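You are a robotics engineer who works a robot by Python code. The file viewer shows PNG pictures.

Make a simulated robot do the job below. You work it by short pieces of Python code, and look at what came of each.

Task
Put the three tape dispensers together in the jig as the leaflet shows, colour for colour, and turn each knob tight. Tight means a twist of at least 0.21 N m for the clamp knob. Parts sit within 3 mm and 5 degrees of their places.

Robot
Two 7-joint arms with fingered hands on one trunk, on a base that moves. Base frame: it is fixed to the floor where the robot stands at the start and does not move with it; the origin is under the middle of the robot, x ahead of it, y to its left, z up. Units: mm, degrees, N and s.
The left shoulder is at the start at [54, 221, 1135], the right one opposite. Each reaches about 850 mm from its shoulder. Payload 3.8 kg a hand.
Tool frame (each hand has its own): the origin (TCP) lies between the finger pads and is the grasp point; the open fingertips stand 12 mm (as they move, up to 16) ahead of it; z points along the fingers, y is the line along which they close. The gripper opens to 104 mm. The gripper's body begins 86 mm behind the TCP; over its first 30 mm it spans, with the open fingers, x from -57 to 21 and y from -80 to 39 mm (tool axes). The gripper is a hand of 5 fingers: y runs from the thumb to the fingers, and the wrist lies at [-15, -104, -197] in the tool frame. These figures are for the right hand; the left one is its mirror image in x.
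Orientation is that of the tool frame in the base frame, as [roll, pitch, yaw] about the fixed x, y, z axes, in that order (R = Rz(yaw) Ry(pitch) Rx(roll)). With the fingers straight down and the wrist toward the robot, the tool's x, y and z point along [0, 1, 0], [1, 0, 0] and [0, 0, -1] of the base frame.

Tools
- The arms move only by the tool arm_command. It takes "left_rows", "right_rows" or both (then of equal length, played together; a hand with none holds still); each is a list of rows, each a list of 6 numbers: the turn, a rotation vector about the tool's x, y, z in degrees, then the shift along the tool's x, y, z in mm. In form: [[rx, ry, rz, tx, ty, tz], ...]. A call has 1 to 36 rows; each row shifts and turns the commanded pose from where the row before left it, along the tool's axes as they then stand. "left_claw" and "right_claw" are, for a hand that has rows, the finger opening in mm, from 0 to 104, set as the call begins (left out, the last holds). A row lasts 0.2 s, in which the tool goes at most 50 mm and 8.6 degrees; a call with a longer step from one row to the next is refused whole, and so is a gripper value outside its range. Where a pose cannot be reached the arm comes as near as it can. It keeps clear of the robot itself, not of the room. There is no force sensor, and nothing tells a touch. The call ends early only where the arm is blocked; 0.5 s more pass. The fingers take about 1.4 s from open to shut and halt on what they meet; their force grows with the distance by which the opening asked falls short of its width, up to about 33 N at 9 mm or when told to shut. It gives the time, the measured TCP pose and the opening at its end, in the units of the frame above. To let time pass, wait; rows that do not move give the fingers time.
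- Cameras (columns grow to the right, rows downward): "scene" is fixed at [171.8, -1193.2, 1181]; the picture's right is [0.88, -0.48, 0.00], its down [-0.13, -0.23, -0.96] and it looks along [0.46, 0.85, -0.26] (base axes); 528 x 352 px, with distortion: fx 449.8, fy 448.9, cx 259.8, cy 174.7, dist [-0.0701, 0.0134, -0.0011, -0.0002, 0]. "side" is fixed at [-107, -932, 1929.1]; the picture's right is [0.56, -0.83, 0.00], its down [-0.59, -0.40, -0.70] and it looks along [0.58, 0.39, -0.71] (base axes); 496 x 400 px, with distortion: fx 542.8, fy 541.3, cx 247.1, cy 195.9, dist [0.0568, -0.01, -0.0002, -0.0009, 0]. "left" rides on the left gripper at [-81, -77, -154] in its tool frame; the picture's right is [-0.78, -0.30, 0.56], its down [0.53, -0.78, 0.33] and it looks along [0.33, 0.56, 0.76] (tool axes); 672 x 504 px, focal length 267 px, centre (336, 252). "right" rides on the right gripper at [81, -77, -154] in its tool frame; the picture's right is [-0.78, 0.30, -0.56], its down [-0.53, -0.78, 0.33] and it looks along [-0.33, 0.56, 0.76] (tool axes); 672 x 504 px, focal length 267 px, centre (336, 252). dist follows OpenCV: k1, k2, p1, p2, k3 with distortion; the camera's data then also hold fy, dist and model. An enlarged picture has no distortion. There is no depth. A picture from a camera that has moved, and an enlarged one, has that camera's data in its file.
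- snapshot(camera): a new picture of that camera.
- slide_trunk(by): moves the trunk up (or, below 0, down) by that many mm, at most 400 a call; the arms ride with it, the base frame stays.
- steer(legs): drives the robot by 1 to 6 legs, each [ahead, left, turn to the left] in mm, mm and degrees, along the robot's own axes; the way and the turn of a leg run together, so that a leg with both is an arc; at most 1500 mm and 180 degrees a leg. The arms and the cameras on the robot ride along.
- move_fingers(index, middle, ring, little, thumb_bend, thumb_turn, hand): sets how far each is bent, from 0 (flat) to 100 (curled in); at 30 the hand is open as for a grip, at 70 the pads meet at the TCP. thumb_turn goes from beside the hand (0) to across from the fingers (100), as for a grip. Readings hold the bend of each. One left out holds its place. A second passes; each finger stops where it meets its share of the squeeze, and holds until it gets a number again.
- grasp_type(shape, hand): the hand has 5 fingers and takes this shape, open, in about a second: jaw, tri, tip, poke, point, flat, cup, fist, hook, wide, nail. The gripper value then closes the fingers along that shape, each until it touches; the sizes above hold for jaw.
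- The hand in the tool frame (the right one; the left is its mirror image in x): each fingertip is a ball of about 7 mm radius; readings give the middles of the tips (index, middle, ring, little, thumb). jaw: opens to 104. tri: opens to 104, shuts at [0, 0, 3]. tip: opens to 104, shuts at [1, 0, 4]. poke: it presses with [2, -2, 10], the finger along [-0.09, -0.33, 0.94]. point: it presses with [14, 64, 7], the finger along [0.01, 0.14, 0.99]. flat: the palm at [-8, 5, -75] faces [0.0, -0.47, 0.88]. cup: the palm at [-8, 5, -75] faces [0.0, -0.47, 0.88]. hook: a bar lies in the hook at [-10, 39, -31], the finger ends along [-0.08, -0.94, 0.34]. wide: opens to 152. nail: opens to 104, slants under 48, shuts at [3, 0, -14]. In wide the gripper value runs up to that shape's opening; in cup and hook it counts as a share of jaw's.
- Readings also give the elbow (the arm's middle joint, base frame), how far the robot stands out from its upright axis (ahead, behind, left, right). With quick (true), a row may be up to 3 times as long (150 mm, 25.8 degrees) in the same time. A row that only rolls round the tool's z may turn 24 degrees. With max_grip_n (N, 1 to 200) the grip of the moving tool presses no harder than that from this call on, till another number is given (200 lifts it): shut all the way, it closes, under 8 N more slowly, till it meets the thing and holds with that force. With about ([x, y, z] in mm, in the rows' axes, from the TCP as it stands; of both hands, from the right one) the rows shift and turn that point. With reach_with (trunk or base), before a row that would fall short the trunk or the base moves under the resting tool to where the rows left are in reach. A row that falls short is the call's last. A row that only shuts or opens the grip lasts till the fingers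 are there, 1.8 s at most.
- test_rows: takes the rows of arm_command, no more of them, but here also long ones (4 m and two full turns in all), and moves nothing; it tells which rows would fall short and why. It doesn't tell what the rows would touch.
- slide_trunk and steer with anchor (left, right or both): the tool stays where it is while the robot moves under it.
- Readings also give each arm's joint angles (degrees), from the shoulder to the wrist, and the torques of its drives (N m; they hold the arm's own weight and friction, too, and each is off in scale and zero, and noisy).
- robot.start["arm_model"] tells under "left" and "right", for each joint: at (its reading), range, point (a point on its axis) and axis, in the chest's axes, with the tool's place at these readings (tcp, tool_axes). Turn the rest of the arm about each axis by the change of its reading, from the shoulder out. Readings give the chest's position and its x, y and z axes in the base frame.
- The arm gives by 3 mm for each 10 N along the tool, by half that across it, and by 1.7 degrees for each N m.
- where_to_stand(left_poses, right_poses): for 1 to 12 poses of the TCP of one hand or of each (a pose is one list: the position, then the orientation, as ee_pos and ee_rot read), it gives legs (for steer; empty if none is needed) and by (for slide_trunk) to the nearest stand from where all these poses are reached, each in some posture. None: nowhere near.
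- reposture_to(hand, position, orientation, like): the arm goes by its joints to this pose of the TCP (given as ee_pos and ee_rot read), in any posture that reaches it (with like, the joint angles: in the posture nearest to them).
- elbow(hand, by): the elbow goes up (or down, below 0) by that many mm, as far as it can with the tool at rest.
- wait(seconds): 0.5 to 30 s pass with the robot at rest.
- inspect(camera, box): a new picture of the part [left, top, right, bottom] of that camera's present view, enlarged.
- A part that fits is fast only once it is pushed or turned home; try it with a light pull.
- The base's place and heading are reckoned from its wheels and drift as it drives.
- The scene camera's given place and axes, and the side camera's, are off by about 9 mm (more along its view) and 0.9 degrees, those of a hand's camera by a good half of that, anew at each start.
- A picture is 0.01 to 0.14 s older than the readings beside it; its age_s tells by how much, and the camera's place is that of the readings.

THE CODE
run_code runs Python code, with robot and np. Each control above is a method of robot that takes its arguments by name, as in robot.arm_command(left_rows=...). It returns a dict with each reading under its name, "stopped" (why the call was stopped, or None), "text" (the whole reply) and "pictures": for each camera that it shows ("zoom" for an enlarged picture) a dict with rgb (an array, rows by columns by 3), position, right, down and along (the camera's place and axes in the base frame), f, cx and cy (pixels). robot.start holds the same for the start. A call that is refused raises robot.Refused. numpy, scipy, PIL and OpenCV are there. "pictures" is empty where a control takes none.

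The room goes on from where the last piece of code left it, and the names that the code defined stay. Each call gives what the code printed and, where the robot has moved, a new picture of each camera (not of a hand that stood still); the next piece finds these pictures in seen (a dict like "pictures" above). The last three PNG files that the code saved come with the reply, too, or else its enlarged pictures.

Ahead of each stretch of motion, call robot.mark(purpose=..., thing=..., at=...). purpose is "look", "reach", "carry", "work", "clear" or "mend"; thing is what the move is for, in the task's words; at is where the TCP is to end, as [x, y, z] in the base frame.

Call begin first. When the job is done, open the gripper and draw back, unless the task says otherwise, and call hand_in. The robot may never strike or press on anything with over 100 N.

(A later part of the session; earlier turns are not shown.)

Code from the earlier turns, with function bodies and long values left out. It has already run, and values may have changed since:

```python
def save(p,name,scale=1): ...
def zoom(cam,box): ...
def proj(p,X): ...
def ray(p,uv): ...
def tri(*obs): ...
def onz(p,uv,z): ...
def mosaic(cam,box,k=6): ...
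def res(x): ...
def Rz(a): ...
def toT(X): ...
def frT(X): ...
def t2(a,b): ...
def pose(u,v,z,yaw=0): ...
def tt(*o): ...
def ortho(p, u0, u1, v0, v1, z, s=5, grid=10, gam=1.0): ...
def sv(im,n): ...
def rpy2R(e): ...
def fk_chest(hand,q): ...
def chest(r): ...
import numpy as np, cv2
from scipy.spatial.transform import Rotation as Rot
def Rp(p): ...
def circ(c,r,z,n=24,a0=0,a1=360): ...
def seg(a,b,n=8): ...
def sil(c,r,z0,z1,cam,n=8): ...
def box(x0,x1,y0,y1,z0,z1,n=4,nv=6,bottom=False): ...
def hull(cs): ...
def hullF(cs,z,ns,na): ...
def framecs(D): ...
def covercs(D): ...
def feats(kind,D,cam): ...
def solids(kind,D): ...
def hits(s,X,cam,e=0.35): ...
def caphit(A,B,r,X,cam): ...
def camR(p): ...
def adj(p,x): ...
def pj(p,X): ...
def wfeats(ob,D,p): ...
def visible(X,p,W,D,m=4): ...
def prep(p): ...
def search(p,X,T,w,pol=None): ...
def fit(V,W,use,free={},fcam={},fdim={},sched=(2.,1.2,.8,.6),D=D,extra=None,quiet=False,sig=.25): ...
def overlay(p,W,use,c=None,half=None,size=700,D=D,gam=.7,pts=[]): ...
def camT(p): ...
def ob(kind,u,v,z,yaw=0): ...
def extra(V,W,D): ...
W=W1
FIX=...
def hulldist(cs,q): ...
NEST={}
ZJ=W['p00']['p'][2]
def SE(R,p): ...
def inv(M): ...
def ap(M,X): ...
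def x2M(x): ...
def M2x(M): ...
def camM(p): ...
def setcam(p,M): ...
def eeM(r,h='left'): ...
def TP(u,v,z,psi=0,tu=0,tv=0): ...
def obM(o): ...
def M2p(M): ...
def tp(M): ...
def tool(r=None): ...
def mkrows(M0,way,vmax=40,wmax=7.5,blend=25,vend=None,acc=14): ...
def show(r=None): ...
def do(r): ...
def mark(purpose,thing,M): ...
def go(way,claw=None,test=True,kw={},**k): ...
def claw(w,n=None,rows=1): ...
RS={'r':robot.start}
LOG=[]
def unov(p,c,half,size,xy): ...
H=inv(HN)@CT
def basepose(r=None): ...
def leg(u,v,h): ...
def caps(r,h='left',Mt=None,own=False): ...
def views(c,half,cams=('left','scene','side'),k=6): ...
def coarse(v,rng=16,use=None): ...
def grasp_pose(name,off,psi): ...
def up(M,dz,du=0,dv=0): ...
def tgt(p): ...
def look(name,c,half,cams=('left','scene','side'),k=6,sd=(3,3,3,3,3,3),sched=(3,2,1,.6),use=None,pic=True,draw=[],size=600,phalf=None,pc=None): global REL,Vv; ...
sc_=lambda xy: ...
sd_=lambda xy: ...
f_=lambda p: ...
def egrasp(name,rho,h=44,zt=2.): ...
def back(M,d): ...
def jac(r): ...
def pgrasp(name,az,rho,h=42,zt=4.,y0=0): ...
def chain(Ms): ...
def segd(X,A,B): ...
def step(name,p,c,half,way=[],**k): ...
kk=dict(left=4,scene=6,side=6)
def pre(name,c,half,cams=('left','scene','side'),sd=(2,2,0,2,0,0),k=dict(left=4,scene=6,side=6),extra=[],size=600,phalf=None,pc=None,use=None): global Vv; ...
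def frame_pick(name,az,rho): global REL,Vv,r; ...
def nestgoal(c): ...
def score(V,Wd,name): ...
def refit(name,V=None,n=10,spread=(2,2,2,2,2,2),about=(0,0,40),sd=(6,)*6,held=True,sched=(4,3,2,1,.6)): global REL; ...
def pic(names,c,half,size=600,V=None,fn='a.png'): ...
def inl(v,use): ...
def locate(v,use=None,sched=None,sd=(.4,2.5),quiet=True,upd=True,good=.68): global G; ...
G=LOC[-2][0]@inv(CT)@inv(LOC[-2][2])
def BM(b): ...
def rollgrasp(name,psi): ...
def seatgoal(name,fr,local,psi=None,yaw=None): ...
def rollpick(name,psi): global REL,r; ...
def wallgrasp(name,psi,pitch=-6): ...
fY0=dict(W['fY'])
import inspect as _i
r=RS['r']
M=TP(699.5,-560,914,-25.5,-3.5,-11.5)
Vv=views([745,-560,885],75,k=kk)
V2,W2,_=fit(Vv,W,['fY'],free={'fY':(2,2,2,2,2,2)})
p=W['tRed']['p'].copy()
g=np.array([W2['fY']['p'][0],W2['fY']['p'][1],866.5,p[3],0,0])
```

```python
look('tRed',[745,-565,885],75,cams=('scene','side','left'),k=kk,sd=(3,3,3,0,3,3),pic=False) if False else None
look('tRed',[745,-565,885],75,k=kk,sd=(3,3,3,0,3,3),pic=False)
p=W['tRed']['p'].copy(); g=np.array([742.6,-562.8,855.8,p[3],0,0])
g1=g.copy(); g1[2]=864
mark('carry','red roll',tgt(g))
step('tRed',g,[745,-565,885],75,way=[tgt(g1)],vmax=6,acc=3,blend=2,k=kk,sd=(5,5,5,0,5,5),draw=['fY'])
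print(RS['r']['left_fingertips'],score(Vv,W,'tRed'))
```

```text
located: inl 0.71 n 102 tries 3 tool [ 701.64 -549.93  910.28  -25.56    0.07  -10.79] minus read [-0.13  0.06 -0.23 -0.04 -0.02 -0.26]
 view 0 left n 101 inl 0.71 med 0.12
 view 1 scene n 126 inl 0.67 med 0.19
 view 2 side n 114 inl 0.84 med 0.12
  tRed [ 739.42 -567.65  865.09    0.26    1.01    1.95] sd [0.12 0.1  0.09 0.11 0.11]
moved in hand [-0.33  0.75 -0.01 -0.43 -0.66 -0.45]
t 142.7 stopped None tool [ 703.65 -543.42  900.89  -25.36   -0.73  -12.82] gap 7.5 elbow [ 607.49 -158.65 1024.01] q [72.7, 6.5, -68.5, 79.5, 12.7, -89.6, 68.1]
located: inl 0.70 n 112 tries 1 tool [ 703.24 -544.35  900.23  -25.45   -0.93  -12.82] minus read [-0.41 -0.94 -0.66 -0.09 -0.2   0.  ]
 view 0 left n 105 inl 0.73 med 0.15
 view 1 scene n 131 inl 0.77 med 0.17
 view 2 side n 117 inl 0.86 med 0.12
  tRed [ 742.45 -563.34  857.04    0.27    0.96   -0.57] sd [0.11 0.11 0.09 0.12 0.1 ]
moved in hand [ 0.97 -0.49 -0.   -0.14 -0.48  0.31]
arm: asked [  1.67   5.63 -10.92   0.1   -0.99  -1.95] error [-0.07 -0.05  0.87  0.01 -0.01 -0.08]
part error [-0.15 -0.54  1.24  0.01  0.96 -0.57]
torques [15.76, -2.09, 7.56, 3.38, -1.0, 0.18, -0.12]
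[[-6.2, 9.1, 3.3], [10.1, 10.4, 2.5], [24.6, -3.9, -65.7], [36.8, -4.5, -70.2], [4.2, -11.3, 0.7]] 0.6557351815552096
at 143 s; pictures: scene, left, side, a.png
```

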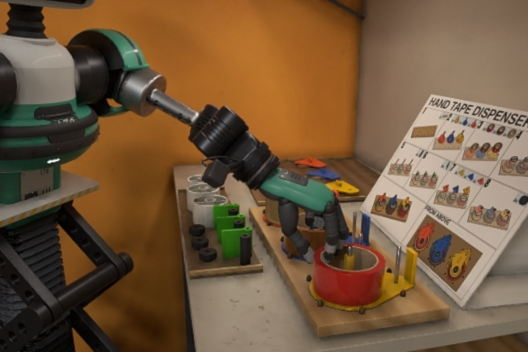

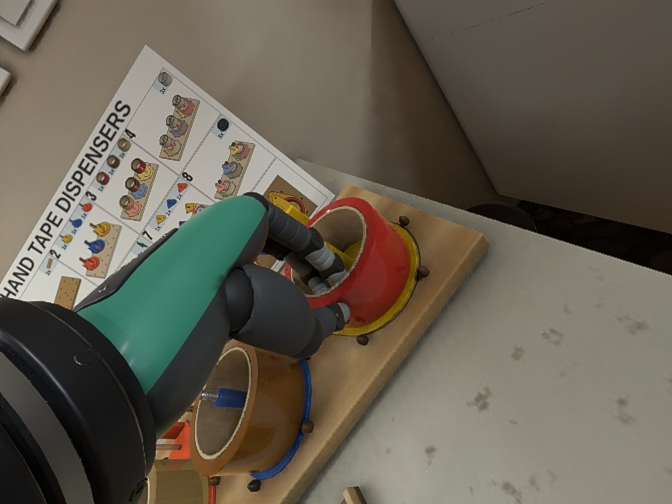

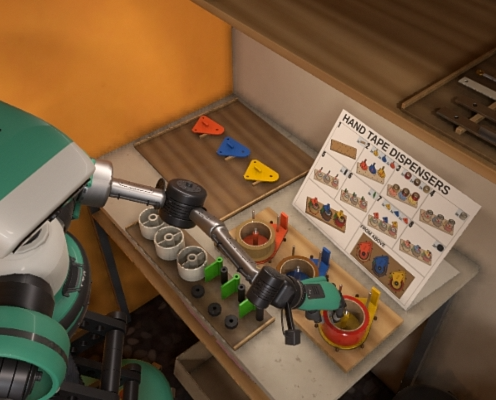

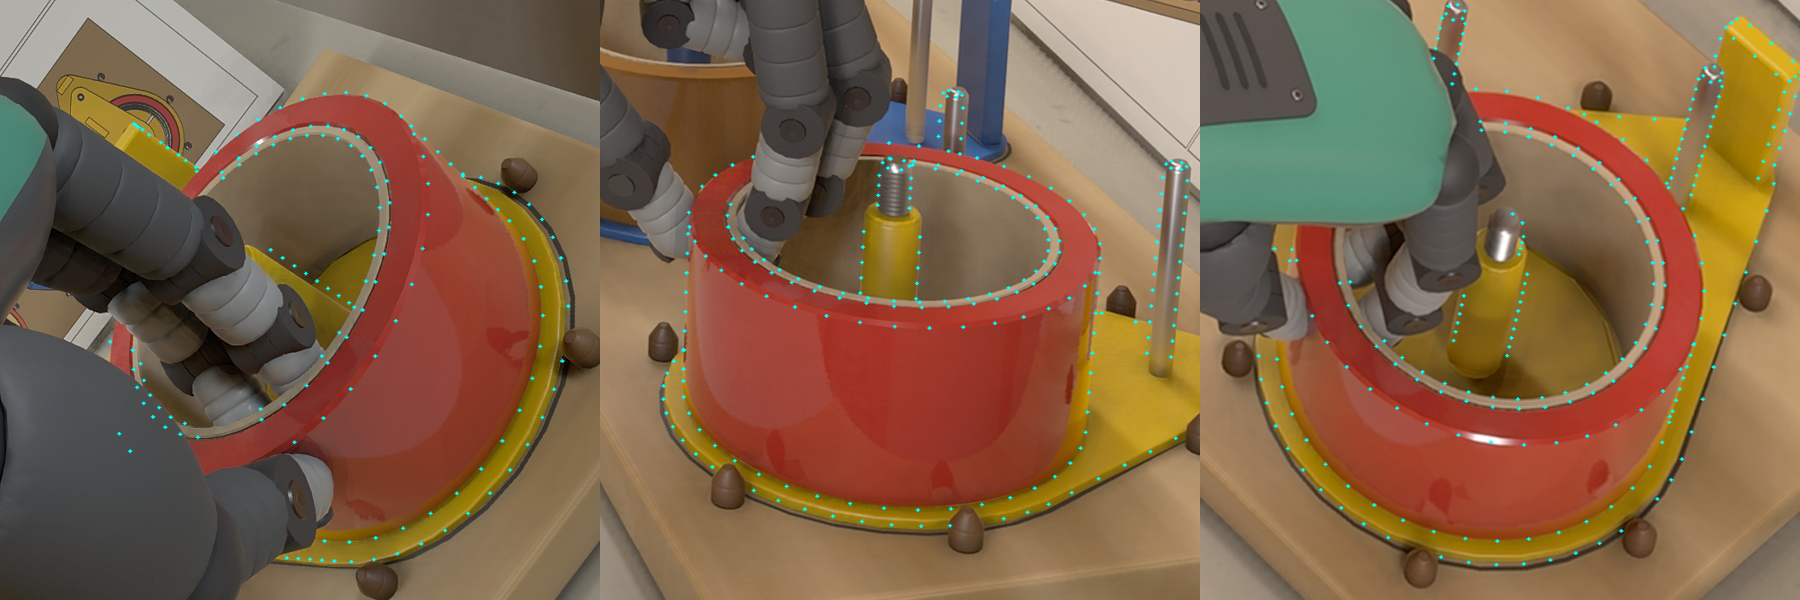

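```python
M0=tool(); M=up(M0,75,-14,7)
mark('clear','red roll',M)
claw(23)
go([up(M0,30,-3,1.5),M],vmax=25,acc=10,blend=10)
W['tRed']['p'][2]=856.2; W['tRed']['p'][4:]=0
Vv=views([750,-555,880],75,k=kk)
V2,W2,_=fit(Vv[1:],W,['fY','tRed'],free={'fY':(2,2,2,2,2,2),'tRed':(2,2,2,0,2,2)})
W['fY']=W2['fY'];W['tRed']=W2['tRed']
pic(['tRed','fY'],[750,-555,880],75)
am=robot.start['arm_model']['left']; print(am)
print({k:v for k,v in RS['r'].items() if not k.startswith(('left','right')) and k not in('pictures','text')})
```

```text
t 144.2 stopped None tool [ 703.28 -544.13  900.53  -25.46   -0.8   -12.77] gap 21.2 elbow [ 607.84 -159.02 1022.15] q [72.7, 6.5, -68.5, 79.6, 12.7, -89.7, 68.1]
t 145.8 stopped None tool [ 689.19 -536.02  974.4   -25.46   -0.84  -12.86] gap 21.2 elbow [ 615.23 -164.98 1048.47] q [78.4, 6.2, -64.8, 84.9, 16.9, -98.4, 65.3]
 view 0 scene n 283 inl 0.80 med 0.17
 view 1 side n 272 inl 0.81 med 0.15
  fY [ 743.51 -562.22  851.49   -1.24    0.73   -0.83] sd [0.14 0.14 0.16 0.09 0.14 0.12]
  tRed [ 743.19 -561.98  856.31    0.27    0.19   -0.24] sd [0.12 0.13 0.1  0.11 0.12]
{'at': [47.29, -12.63, -34.36, 106.93, -10.58, -115.0, 30.73], 'range': [[-66.0, 170.0], [-23.0, 147.0], [-147.0, 147.0], [2.0, 144.0], [-164.0, 164.0], [-115.0, 115.0], [-172.0, 172.0]], 'point': [[39.8, 152.2, 0.2], [39.8, 221.3, 0.2], [102.6, 202.1, -57.8], [263.1, 141.1, -172.6], [312.6, 81.5, -95.8], [366.1, -21.8, 94.5], [405.5, -21.7, 56.1]], 'axis': [[0.0, -1.0, 0.0001], [0.6781, 0.0001, 0.7349], [-0.7171, 0.2188, 0.6617], [-0.5155, -0.8055, -0.2923], [-0.2399, 0.4631, -0.8532], [-0.3557, -0.8597, -0.3666], [-0.7173, -0.0004, 0.6968]], 'slides': [False, False, False, False, False, False, False], 'tcp': [499.6, -36.7, -84.4], 'tool_axes': [[-0.0005, 1.0, 0.0], [0.9881, 0.0004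, 0.1535], [0.1535, 0.0001, -0.9881]]}
{'stopped': None, 'time_s': 145.8, 'trunk travel left (down, up)': [-215.0, 241.0], 'robot x, y, heading': [159.4, -210.6, -50.8], 'stands out': [656.0, 376.0, 332.0, 539.0], 'chest position': [167.8, -222.1, 1141.6], 'chest axes': [[0.6218, -0.7679, -0.1537], [0.7772, 0.6293, 0.0002], [0.0965, -0.1195, 0.9881]]}
at 146 s; pictures: scene, left, side, a.png
```

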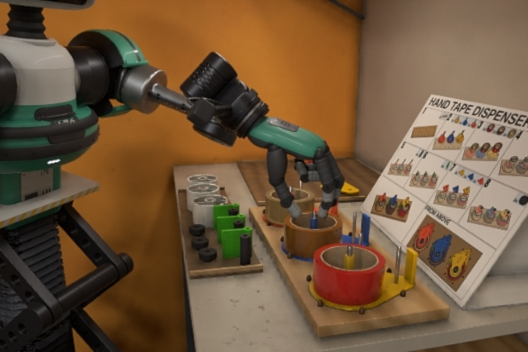

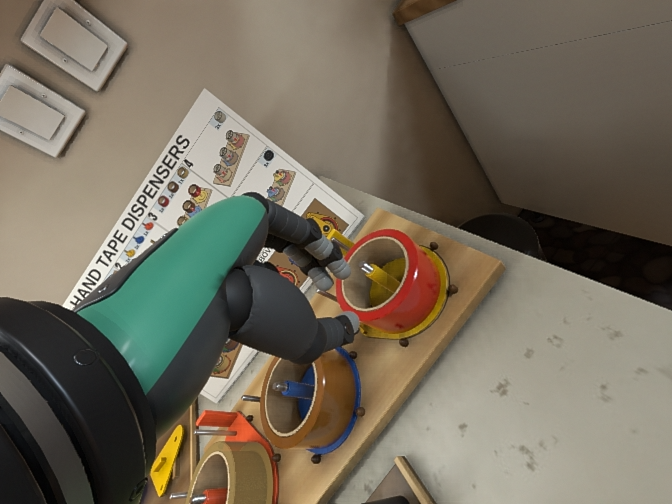

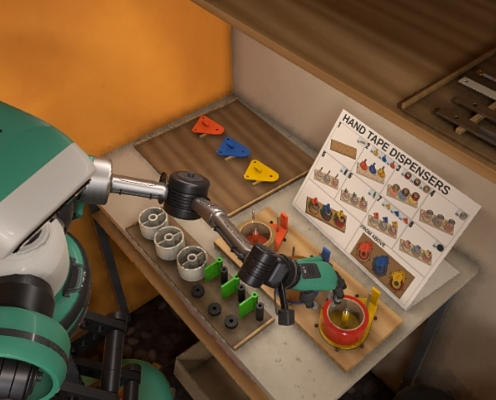

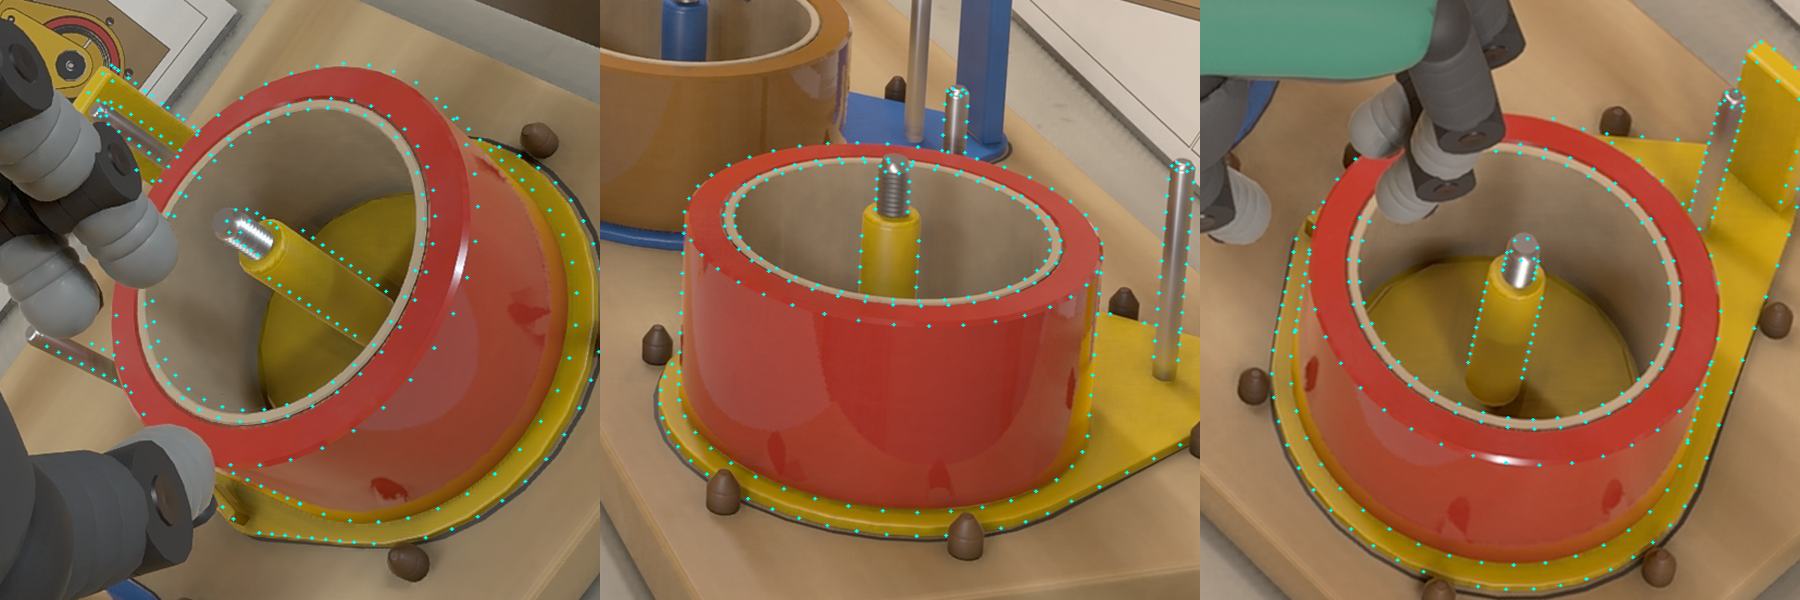

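```python
print(NEST)
W['fY']['p'][2]=ZJ; W['fY']['p'][4:]=0; W['tRed']['p'][4:]=0
for f,t in(('fY','tRed'),('fB','tBrown'),('fR','tTan')):
    c=W[f]['p'][:3]+[20,0,32]
    V=views(c,(80,70,36),cams=('scene','side'),k=6)
    V2,W2,_=fit(V,W,[f,t],free={f:(2,2,0,2,0,0),t:(2,2,2,0,2,2)}); W[f]=W2[f];W[t]=W2[t]
am=robot.start['arm_model']['left']
AP=np.array(am['point']);AX=np.array(am['axis']);AX/=np.linalg.norm(AX,axis=1)[:,None];Q0=np.array(am['at']);QR=np.array(am['range'])
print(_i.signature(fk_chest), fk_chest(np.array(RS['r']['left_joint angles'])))
r=RS['r']; Cm=SE(np.array(r['chest axes']).T,r['chest position']); print(M2x(inv(G@Cm@fk_chest(np.array(r['left_joint angles'])))@tool()))
print(basepose(), G@Cm)
```

```text
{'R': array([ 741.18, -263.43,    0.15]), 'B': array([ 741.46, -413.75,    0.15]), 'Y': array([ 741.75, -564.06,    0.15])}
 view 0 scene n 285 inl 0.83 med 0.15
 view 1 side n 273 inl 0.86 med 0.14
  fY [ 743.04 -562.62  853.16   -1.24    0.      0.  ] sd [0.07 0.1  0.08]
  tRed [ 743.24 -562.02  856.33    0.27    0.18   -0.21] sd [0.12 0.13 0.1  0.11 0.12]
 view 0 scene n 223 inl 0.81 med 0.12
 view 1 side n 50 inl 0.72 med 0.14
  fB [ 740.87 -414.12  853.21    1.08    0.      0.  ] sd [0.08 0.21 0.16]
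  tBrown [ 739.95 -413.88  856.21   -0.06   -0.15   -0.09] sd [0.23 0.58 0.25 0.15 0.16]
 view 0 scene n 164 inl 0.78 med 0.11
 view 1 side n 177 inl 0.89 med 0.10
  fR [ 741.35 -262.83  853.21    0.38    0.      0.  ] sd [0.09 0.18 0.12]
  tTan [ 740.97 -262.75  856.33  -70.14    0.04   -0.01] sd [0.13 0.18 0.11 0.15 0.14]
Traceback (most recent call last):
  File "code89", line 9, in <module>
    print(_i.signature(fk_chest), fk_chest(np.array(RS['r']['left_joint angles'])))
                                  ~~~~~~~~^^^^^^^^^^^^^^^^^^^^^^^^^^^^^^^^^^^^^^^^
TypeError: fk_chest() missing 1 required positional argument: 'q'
at 146 s; pictures: 1274_zoom.png, 1275_zoom.png, 1276_zoom.png
```

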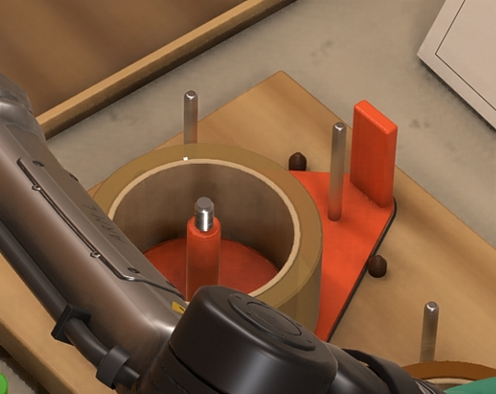

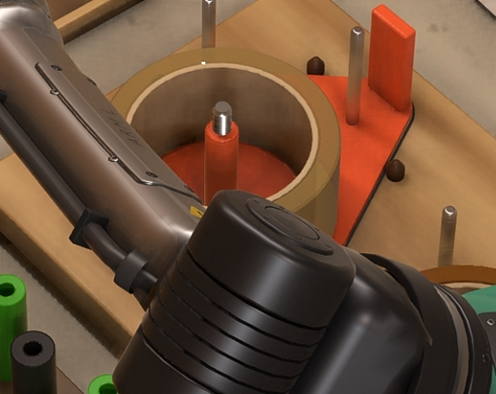

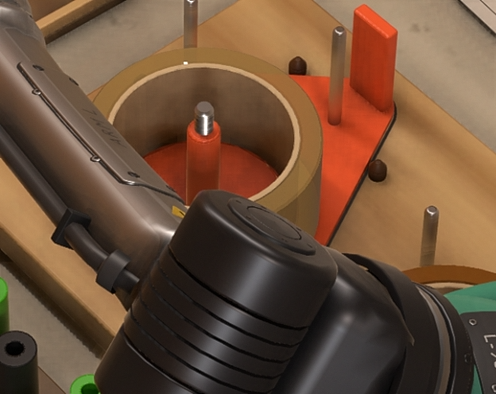

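```python
from scipy.optimize import least_squares
T0=SE(np.array(am['tool_axes']).T,am['tcp'])
def FK(q):
    M=np.eye(4); P=[];A=[]
    for i in range(7):
        P.append(ap(M,AP[i])); A.append(M[:3,:3]@AX[i])
        R=Rot.from_rotvec(AX[i]*np.radians(q[i]-Q0[i])).as_matrix(); M=M@SE(R,AP[i]-R@AP[i])
    return M@T0,np.array(P),np.array(A)
r=RS['r']; Cm=SE(np.array(r['chest axes']).T,r['chest position']); q=np.array(r['left_joint angles'])
Mq,P,A=FK(q); print(M2x(inv(G@Cm@Mq)@tool())); print(ap(G@Cm,P), ap(G,r['left_elbow']))
bp=basepose(); print(bp, BM(bp))
CB=inv(BM(bp))@G@Cm; print(CB)
def IK(M,C,q0,w=0.02,it=60):
    Mt=inv(C)@M; q=np.array(q0,float); lo=QR[:,0]+2; hi=QR[:,1]-2
    for k in range(it):
        Mq,P,A=FK(q); e=np.r_[Mt[:3,3]-Mq[:3,3],Rot.from_matrix(Mt[:3,:3]@Mq[:3,:3].T).as_rotvec()*250]
        J=np.vstack([np.cross(A,Mq[:3,3]-P).T,A.T*250])*np.pi/180
        mlo=np.maximum(q-QR[:,0],1); mhi=np.maximum(QR[:,1]-q,1); g=np.clip(300/mlo**2-300/mhi**2,-3,3)*(np.minimum(mlo,mhi)<25)
        free=np.ones(7)
        for _ in range(3):
            Jf=J*free; Jp=Jf.T@np.linalg.inv(Jf@Jf.T+0.02*np.eye(6)); dq=Jp@e+(np.eye(7)-Jp@Jf)@(g*free)*(k<it-8)
            bad=((q+dq<lo)&(q<=lo+1e-6))|((q+dq>hi)&(q>=hi-1e-6))
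            if not (bad&(free>0)).any(): break
            free[bad]=0
        dq*=min(1,12/np.abs(dq).max()) if np.abs(dq).max()>0 else 1; q=np.clip(q+dq,lo,hi)
        if np.linalg.norm(e)<.3 and np.abs(dq).max()<.15: break
    Mq,P,A=FK(q); err=np.linalg.norm(np.r_[Mt[:3,3]-Mq[:3,3],Rot.from_matrix(Mt[:3,:3]@Mq[:3,:3].T).as_rotvec()*250])
    return q,err,ap(C,P)
def seqIK(b,Ms,q0=None,dz=0,pr=True):
    C=SE(np.eye(3),[0,0,dz])@BM(b)@CB; q=np.array(RS['r']['left_joint angles']) if q0 is None else q0; out=[]
    for n,M in Ms:
        q,err,P=IK(M,C,q); m=np.minimum(q-QR[:,0],QR[:,1]-q); out.append((err,m.min()))
        if pr: print('%-6s err %5.1f q'%(n,err),np.round(q).astype(int),'marg %3.0f j%d'%(m.min(),m.argmin()+1),'elbow',np.round(P[3]).astype(int),'sw %.0f'%np.linalg.norm(P[1]-ap(M,[15,-104,-197])))
    return np.array(out)
def plan_list(pa=0,pb=-90):
    L=[]
    for h,f in(('h1','fR'),('h2','fB'),('h3','fY')):
        a=W[h]['p'];b=W[f]['p']
        L+=[(h+'^',TP(a[0],a[1],975,pa)),(h,TP(a[0],a[1],878,pa)),(f+'^',TP(b[0],b[1],975,pb)),(f,TP(b[0],b[1],912,pb))]
    for h,f in(('r1','fR'),('r2','fB'),('r3','fY')):
        a=W[h]['p'];b=W[f]['p']
        L+=[(h,TP(a[0],a[1],885,-10)),(f+'^',TP(b[0]+76,b[1],975,-60)),(f,TP(b[0]+76,b[1],910,-60))]
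    for h,f in(('g1','fR'),('g2','fB'),('g3','fY')):
        a=W[h]['p'];b=W[f]['p']
        L+=[(h,TP(a[0]-18,a[1],885,-90)),(f+'^',TP(b[0]+22,b[1]+55,975,-90)),(f,TP(b[0]+22,b[1]+55,912,-90))]
    return L
for b in[(104,-439,-20),(125,-350,-30)]:
    print(b, ap(BM(b)@CB,AP[1])); seqIK(b,plan_list())
```

```text
[ 0.03  0.12 -0.08  2.18 -1.37  0.59]
[[ 345.3   -67.12 1138.6 ]
 [ 385.11  -10.64 1138.56]
 [ 457.28  -50.   1108.27]
 [ 616.21 -167.63 1048.56]
 [ 615.28 -274.07 1072.43]
 [ 559.98 -476.92 1146.87]
 [ 598.87 -491.76 1110.9 ]] [ 615.23 -164.98 1048.47]
[ 215.55 -162.05  -34.97] [[   0.82    0.57    0.    215.55]
 [  -0.57    0.82   -0.   -162.05]
 [  -0.      0.      1.      0.  ]
 [   0.      0.      0.      1.  ]]
[[   0.99    0.      0.15   12.  ]
 [  -0.      1.     -0.      0.09]
 [  -0.15   -0.      0.99 1144.53]
 [   0.      0.      0.      1.  ]]
(104, -439, -20) [ 228.68 -248.92 1138.56]
h1^    err   0.0 q [ 72 134 -71 125  93 -43  19] marg  13 j2 elbow [ 158   22 1228] sw 340
h1     err   0.0 q [ 69 128 -86 124  75 -29  30] marg  19 j2 elbow [ 188   31 1218] sw 344
fR^    err   0.0 q [ 86  67 -66  72 115 -84 -65] marg  31 j6 elbow [ 448  -55 1120] sw 536
fR     err   0.0 q [ 80  67 -68  72 116 -77 -70] marg  38 j6 elbow [ 444  -53 1104] sw 536
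h2^    err   0.0 q [ 73 130 -67 137  80 -49  39] marg   7 j4 elbow [ 176   28 1221] sw 286
h2     err   0.0 q [ 69 124 -83 136  56 -38  54] marg   8 j4 elbow [ 207   35 1210] sw 292
fB^    err   0.0 q [ 83  49 -59  74 102 -80 -49] marg  35 j6 elbow [ 492 -128 1095] sw 532
fB     err   0.0 q [ 76  50 -60  74 102 -74 -53] marg  41 j6 elbow [ 486 -124 1073] sw 532
h3^    err   0.7 q [ 70 115 -58 142  70 -62  59] marg   2 j4 elbow [ 249   38 1199] sw 260
h3     err   0.0 q [ 62 110 -73 141  46 -53  73] marg   3 j4 elbow [ 275   36 1190] sw 265
fY^    err   0.0 q [ 87  26 -60  58  93 -77 -43] marg  38 j6 elbow [ 519 -243 1099] sw 570
fY     err   0.0 q [ 81  26 -61  59  92 -72 -46] marg  43 j6 elbow [ 514 -240 1071] sw 570
r1     err   0.0 q [ 60  92 -63 135  49 -61  65] marg   9 j4 elbow [ 349   19 1139] sw 297
fR^    err   0.0 q [ 80  59 -53  64  95 -76 -40] marg  39 j6 elbow [ 467  -82 1101] sw 557
fR     err   0.0 q [ 73  59 -54  64  97 -68 -43] marg  47 j6 elbow [ 461  -80 1080] sw 557
r2     err   0.0 q [ 60  77 -61 133  44 -74  69] marg  11 j4 elbow [ 400  -15 1093] sw 306
fB^    err   0.0 q [ 83  44 -56  65  85 -72 -25] marg  43 j6 elbow [ 502 -153 1093] sw 554
fB     err   0.0 q [ 77  44 -57  65  84 -65 -27] marg  50 j6 elbow [ 496 -150 1068] sw 554
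r3     err   0.0 q [ 64  62 -63 128  39 -84  72] marg  16 j4 elbow [ 445  -68 1057] sw 327
fY^    err   0.0 q [ 90  21 -60  47  77 -68 -20] marg  44 j2 elbow [ 520 -273 1109] sw 593
fY     err   0.0 q [ 84  21 -61  47  76 -62 -21] marg  44 j2 elbow [ 515 -270 1080] sw 593
g1     err   0.0 q [ 48  92 -50 108 121 -60 -64] marg  36 j4 elbow [ 352   17 1140] sw 412
fR^    err   0.0 q [ 76  61 -44  59 103 -96 -72] marg  19 j6 elbow [ 460  -73 1096] sw 569
fR     err   0.0 q [ 68  61 -44  59 104 -90 -77] marg  25 j6 elbow [ 453  -70 1076] sw 569
g2     err   0.0 q [ 47  81 -44 111 109 -62 -51] marg  33 j4 elbow [ 382   -1 1100] sw 403
fB^    err   0.0 q [ 76  48 -44  67  96 -89 -56] marg  26 j6 elbow [ 489 -128 1078] sw 550
fB     err   0.0 q [ 70  48 -45  67  96 -83 -60] marg  32 j6 elbow [ 481 -124 1055] sw 550
g3     err   0.0 q [ 50  68 -43 110  97 -66 -39] marg  34 j4 elbow [ 413  -36 1056] sw 404
fY^    err   0.0 q [ 83  28 -49  57  87 -84 -49] marg  31 j6 elbow [ 516 -227 1083] sw 574
fY     err   0.0 q [ 77  29 -50  57  86 -79 -52] marg  36 j6 elbow [ 509 -224 1056] sw 573
(125, -350, -30) [ 280.79 -184.46 1138.56]
h1^    err   6.4 q [125 145 -93 142  71 -82  24] marg   2 j2 elbow [ 206   81 1038] sw 259
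h1     err   0.0 q [ 81 144 -97 141  58 -37  45] marg   3 j4 elbow [ 198   90 1203] sw 264
fR^    err   0.0 q [ 85  81 -69  91 117 -74 -53] marg  41 j6 elbow [ 486   25 1131] sw 477
fR     err   0.0 q [ 79  82 -72  91 118 -66 -58] marg  46 j5 elbow [ 484   27 1123] sw 477
h2^    err  36.7 q [ 81 135 -69 142  83 -60  45] marg   2 j4 elbow [ 245   99 1204] sw 212
h2     err  34.2 q [ 90 131 -99 142  56 -51  53] marg   2 j4 elbow [ 258  108 1159] sw 218
fB^    err   0.0 q [ 97  61 -82  87 111 -66 -38] marg  49 j6 elbow [ 546  -58 1137] sw 493
fB     err   0.0 q [ 91  62 -84  87 110 -59 -42] marg  54 j5 elbow [ 545  -57 1118] sw 492
h3^    err  43.7 q [ 80 108 -62 142  74 -80  68] marg   2 j4 elbow [ 377   91 1172] sw 203
h3     err  42.2 q [ 52 107 -62 142  51 -62  83] marg   2 j4 elbow [ 397   79 1194] sw 210
fY^    err   0.0 q [ 82  30 -53  67  83 -77 -31] marg  38 j6 elbow [ 567 -207 1078] sw 551
fY     err   0.0 q [ 76  30 -54  67  82 -71 -34] marg  44 j6 elbow [ 561 -201 1051] sw 551
r1     err   3.7 q [ 44  92 -49 142  44 -72  81] marg   2 j4 elbow [ 448   57 1140] sw 256
fR^    err   0.0 q [ 61  71 -36  85  91 -72 -24] marg  43 j6 elbow [ 505   -1 1090] sw 499
fR     err   0.0 q [ 53  72 -38  85  92 -63 -27] marg  52 j6 elbow [ 497    4 1078] sw 499
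r2     err   0.0 q [ 44  71 -46 138  37 -89  78] marg   6 j4 elbow [ 489    5 1056] sw 282
fB^    err   0.0 q [ 72  49 -43  79  74 -75 -11] marg  40 j6 elbow [ 552 -101 1064] sw 515
fB     err   0.0 q [ 65  50 -44  80  73 -67 -13] marg  48 j6 elbow [ 543  -94 1042] sw 515
r3     err   0.0 q [ 51  53 -51 130  31 -98  77] marg  14 j4 elbow [ 516  -66 1009] sw 319
fY^    err   0.0 q [ 83  25 -50  57  63 -72  -8] marg  43 j6 elbow [ 565 -231 1083] sw 574
fY     err   0.0 q [ 77  25 -51  57  62 -66  -9] marg  48 j2 elbow [ 559 -226 1054] sw 574
g1     err   0.0 q [ 35 107 -44 122 127 -42 -58] marg  22 j4 elbow [ 417   67 1204] sw 352
fR^    err   0.0 q [ 47  76 -21  83 108 -87 -58] marg  28 j6 elbow [ 485   21 1090] sw 505
fR     err   0.0 q [ 38  76 -22  83 110 -79 -63] marg  36 j6 elbow [ 477   26 1081] sw 505
g2     err   0.0 q [ 19  91 -20 122 106 -49 -37] marg  22 j4 elbow [ 452   54 1136] sw 352
fB^    err   0.0 q [ 61  53 -27  83  89 -89 -42] marg  26 j6 elbow [ 535  -73 1044] sw 503
fB     err   0.0 q [ 53  53 -28  83  88 -82 -46] marg  33 j6 elbow [ 523  -65 1024] sw 503
g3     err   0.0 q [ 31  65 -24 119  85 -67 -24] marg  25 j4 elbow [ 477    3 1027] sw 365
fY^    err   0.0 q [ 74  32 -37  69  76 -85 -37] marg  30 j6 elbow [ 561 -189 1052] sw 546
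fY     err   0.0 q [ 68  32 -38  69  75 -80 -40] marg  35 j6 elbow [ 552 -181 1025] sw 546
at 146 s; pictures: none, as the robot has not moved
```

```python
r=RS['r']; print({k:v for k,v in r.items() if k.startswith('right')})
Bi=inv(BM(basepose()))@G
print('in robot axes: hand',ap(Bi,r['right_ee_pos']),'elbow',ap(Bi,r['right_elbow']),'wrist',ap(Bi@eeM(r,'right'),[-15,-104,-197]))
print('cams',FIX['scene']['position'],FIX['side']['position'])
for b in[(104,-439,-20),(75,-420,-25),(55,-405,-30),(120,-452,-12)]:
    Mb=BM(b)@Bi
    print(b,'sh',ap(BM(b)@CB,AP[1]),'rh',ap(Mb,r['right_ee_pos']),'rw',ap(Mb@eeM(r,'right'),[-15,-104,-197]),'re',ap(Mb,r['right_elbow']),'lh',tp(BM(b)@inv(BM(basepose()))@tool()))
for l in LOG[::6]: print(l['time_s'],l.get('robot x, y, heading'),l.get('left_shape'),l.get('left_finger_gap'))
sv(np.hstack([cv2.resize(seen['scene']['rgb'],(900,600)),cv2.resize(seen['side']['rgb'],(744,600))]),'a.png') if _i.signature(sv) else None
```

```text
{'right_ee_pos': [0.1, -772.4, 979.8], 'right_ee_rot': [-180.0, 0.1, 38.9], 'right_finger_gap': 103.9, 'right_shape': 'jaw', 'right_bend': [30.0, 30.0, 30.0, 30.0, 30.0, 97.0], 'right_fingertips': [[5.3, 58.2, 3.3], [-10.7, 58.7, 4.2], [-27.8, 59.4, 0.3], [-42.9, 57.0, -18.9], [0.0, -58.9, 2.1]], 'right_joint angles': [-16.9, 46.3, 62.1, 127.8, 70.9, -95.6, -2.3], 'right_joint torques': [2.96, 9.69, 6.0, 2.18, 0.17, 0.73, 0.05], 'right_elbow': [-200.5, -480.6, 966.9]}
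in robot axes: hand [ 332.78 -477.79  983.71] elbow [ -20.11 -448.83  970.1 ] wrist [ 228.32 -491.75 1180.54]
cams [  496.92 -1100.71  1182.22] [ 164.16 -920.83 1929.37]
(104, -439, -20) sh [ 228.68 -248.92 1138.56] rh [  253.29 -1001.79   983.71] rw [ 150.36 -979.19 1180.54] re [ -68.41 -853.88  970.1 ] lh [ 658.17 -677.92  974.4   -10.49    2.51  -12.64]
(75, -420, -25) sh [ 215.77 -241.51 1138.56] rh [ 174.67 -993.66  983.71] rw [  74.1  -962.17 1180.54] re [-132.91 -818.28  970.1 ] lh [ 606.23 -706.31  974.4   -15.49    1.4   -12.81]
(55, -405, -30) sh [ 210.79 -239.46 1138.56] rh [ 104.3  -985.17  983.71] rw [   6.85 -945.03 1180.54] re [-186.83 -783.64  970.1 ] lh [ 559.26 -736.52  974.4   -20.49    0.28  -12.89]
(120, -452, -12) sh [ 217.02 -246.42 1138.56] rh [ 346.17 -988.54  983.71] rw [ 241.09 -980.48 1180.54] re [   7.01 -886.84  970.1 ] lh [ 702.02 -611.47  974.4    -2.49    4.25  -12.17]
3.0 [47.5, -347.1, -35.7] jaw 103.7
16.1 [47.5, -347.0, -35.7] wide 146.0
26.6 [47.5, -347.0, -35.7] wide 97.7
37.5 [47.5, -347.0, -35.7] tri 9.6
47.4 [47.5, -347.0, -35.7] tri 10.2
61.4 [47.5, -347.0, -35.7] tri 33.7
71.1 [47.5, -347.0, -35.7] tri 9.4
83.8 [159.4, -210.6, -50.8] wide 119.6
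101.5 [159.4, -210.6, -50.8] wide 111.5
113.0 [159.4, -210.6, -50.8] wide 112.5
124.0 [159.4, -210.6, -50.8] tri 33.1
136.5 [159.4, -210.6, -50.8] tri 6.6
145.8 [159.4, -210.6, -50.8] tri 21.2
at 146 s; pictures: a.png
```

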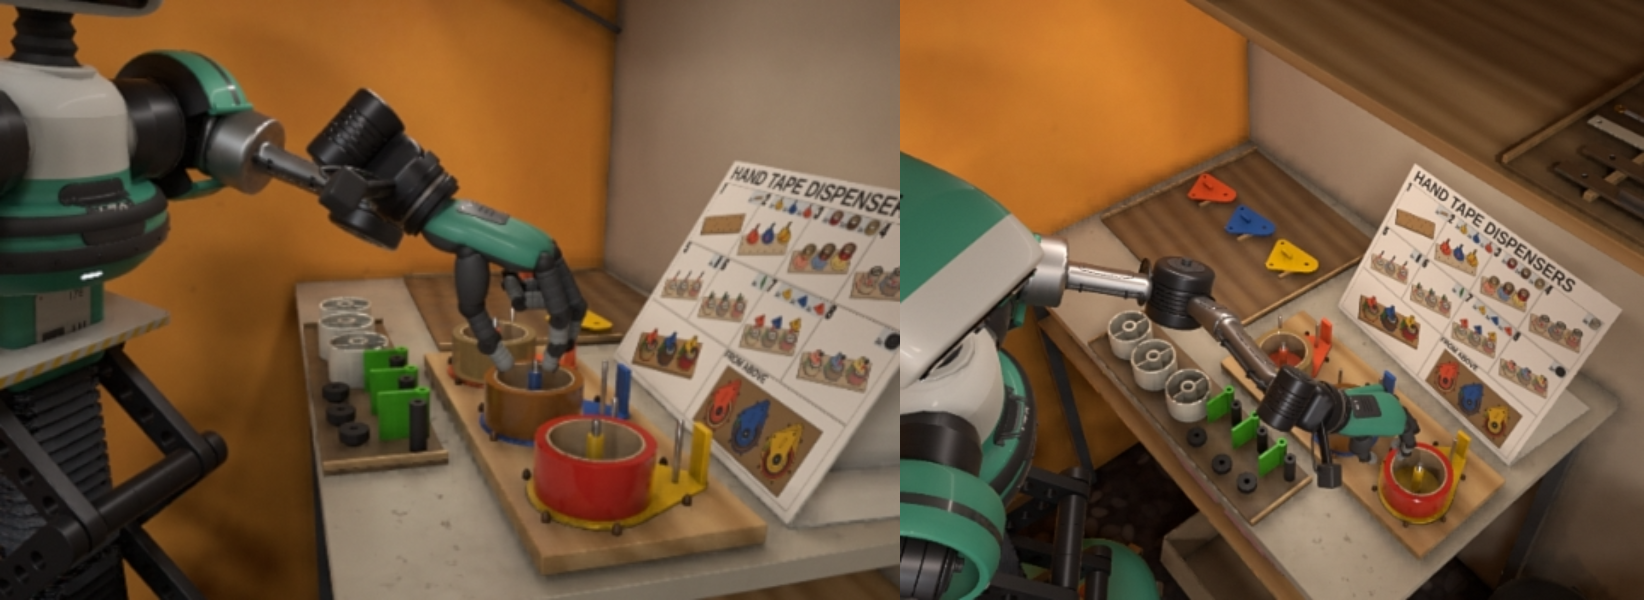

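```python
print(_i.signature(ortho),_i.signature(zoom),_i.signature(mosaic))
m=mosaic('side',[335,215,435,300],6); a=m['rgb']; print(a.shape)
m2=mosaic('scene',[400,210,498,295],6); b=m2['rgb']; print(b.shape)
g=lambda im:(255*(im/255.)**.8).astype(np.uint8)
sv(np.hstack([cv2.resize(g(a),(1000,850),interpolation=cv2.INTER_CUBIC),cv2.resize(g(b),(980,850),interpolation=cv2.INTER_CUBIC)]),'a.png')
m3=mosaic('left',[160,95,310,260],6); sv(cv2.resize(g(m3['rgb']),None,fx=1.1,fy=1.1,interpolation=cv2.INTER_CUBIC),'b.png')
```

```text
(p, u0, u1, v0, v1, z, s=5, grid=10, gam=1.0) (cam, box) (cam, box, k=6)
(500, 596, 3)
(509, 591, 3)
at 146 s; pictures: a.png, b.png
```

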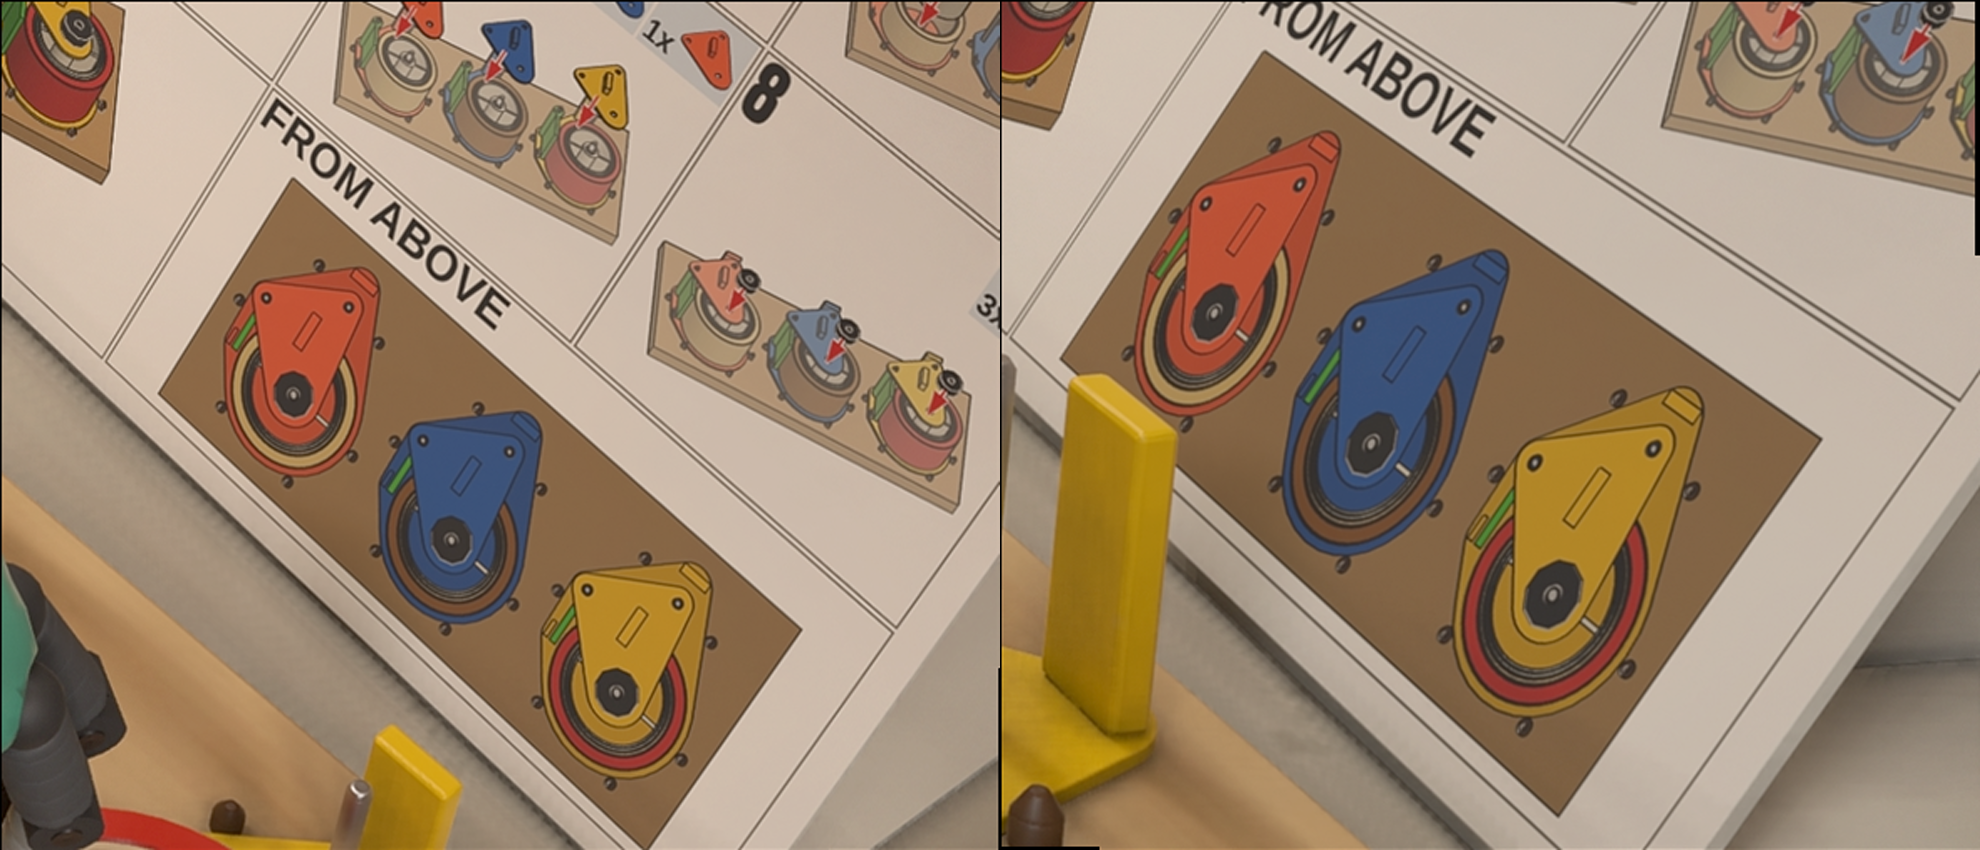

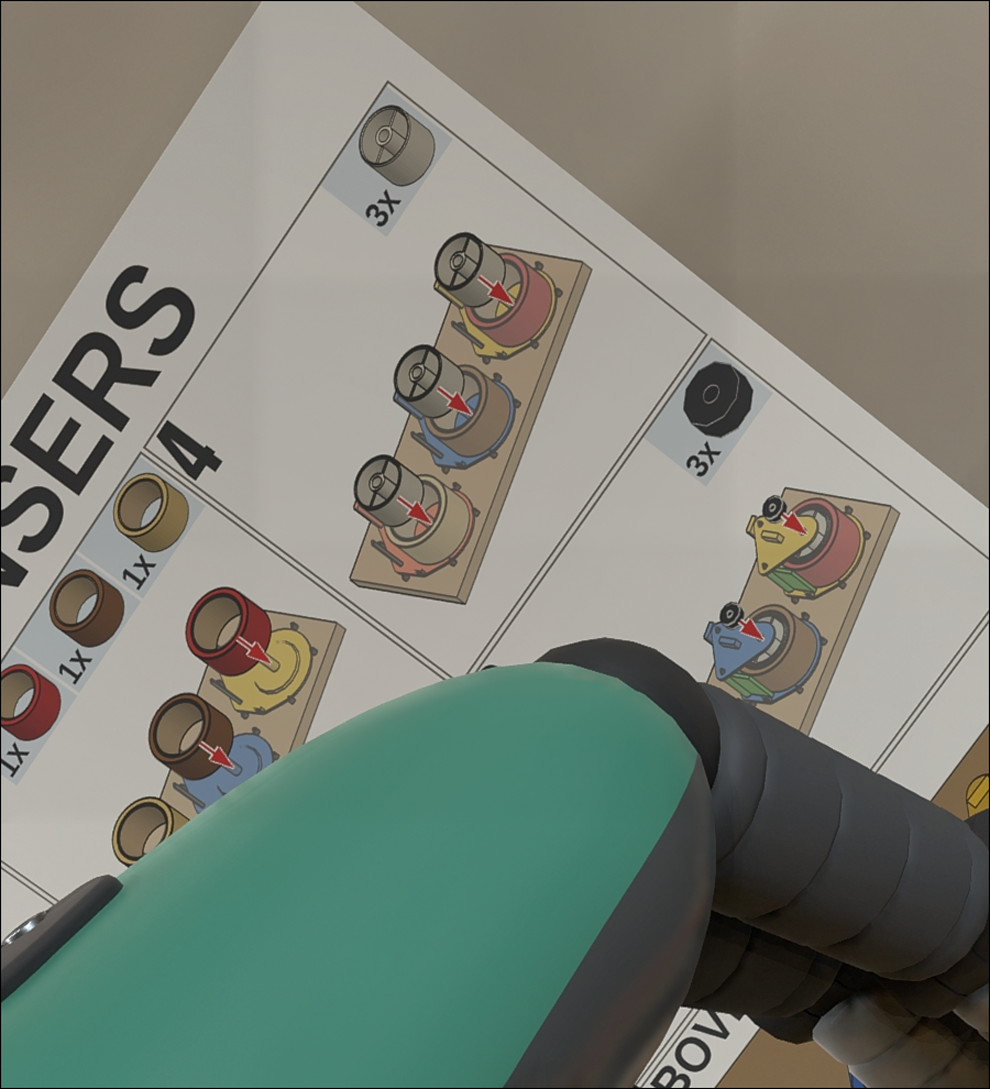

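```python
LF={'scene':m2,'side':m}
lg=leg(96,-434,-20); print(lg)
a=W['h3']['p']; Mh=TP(a[0],a[1],882,-5)
mark('reach','white hub',Mh)
do(robot.steer(legs=[lg] if np.ndim(lg)==1 else lg))
print(basepose())
v=views([730,-480,870],(120,160,40),cams=('left',),k=3)[0]; locate(coarse(v))
print(basepose())
sv(overlay(setcam(v,G@v['given']@H),W,['fY','tRed','tBrown','fB','jig','r3','g3','k3'],size=1000),'a.png')
```

```text
[19.5, -297.3, 15.0]
t 148.2 stopped None tool [ 651.98 -664.34  974.18  -10.05    2.47  -12.68] gap 21.2 elbow [ 482.96 -328.67 1047.1 ] q [78.4, 6.2, -64.8, 84.8, 16.9, -98.4, 65.3]
[  91.56 -426.4   -19.77]
coarse [ 7.59  0.   -5.   -0.  ] median score 3.88
located: inl 0.53 n 554 tries 9 tool [ 652.43 -669.52  973.97  -10.      2.6   -12.57] minus read [ 0.46 -5.18 -0.21  0.05  0.13  0.11]
[  89.9  -430.22  -19.71]
at 148 s; pictures: scene, right, left, side, a.png
```

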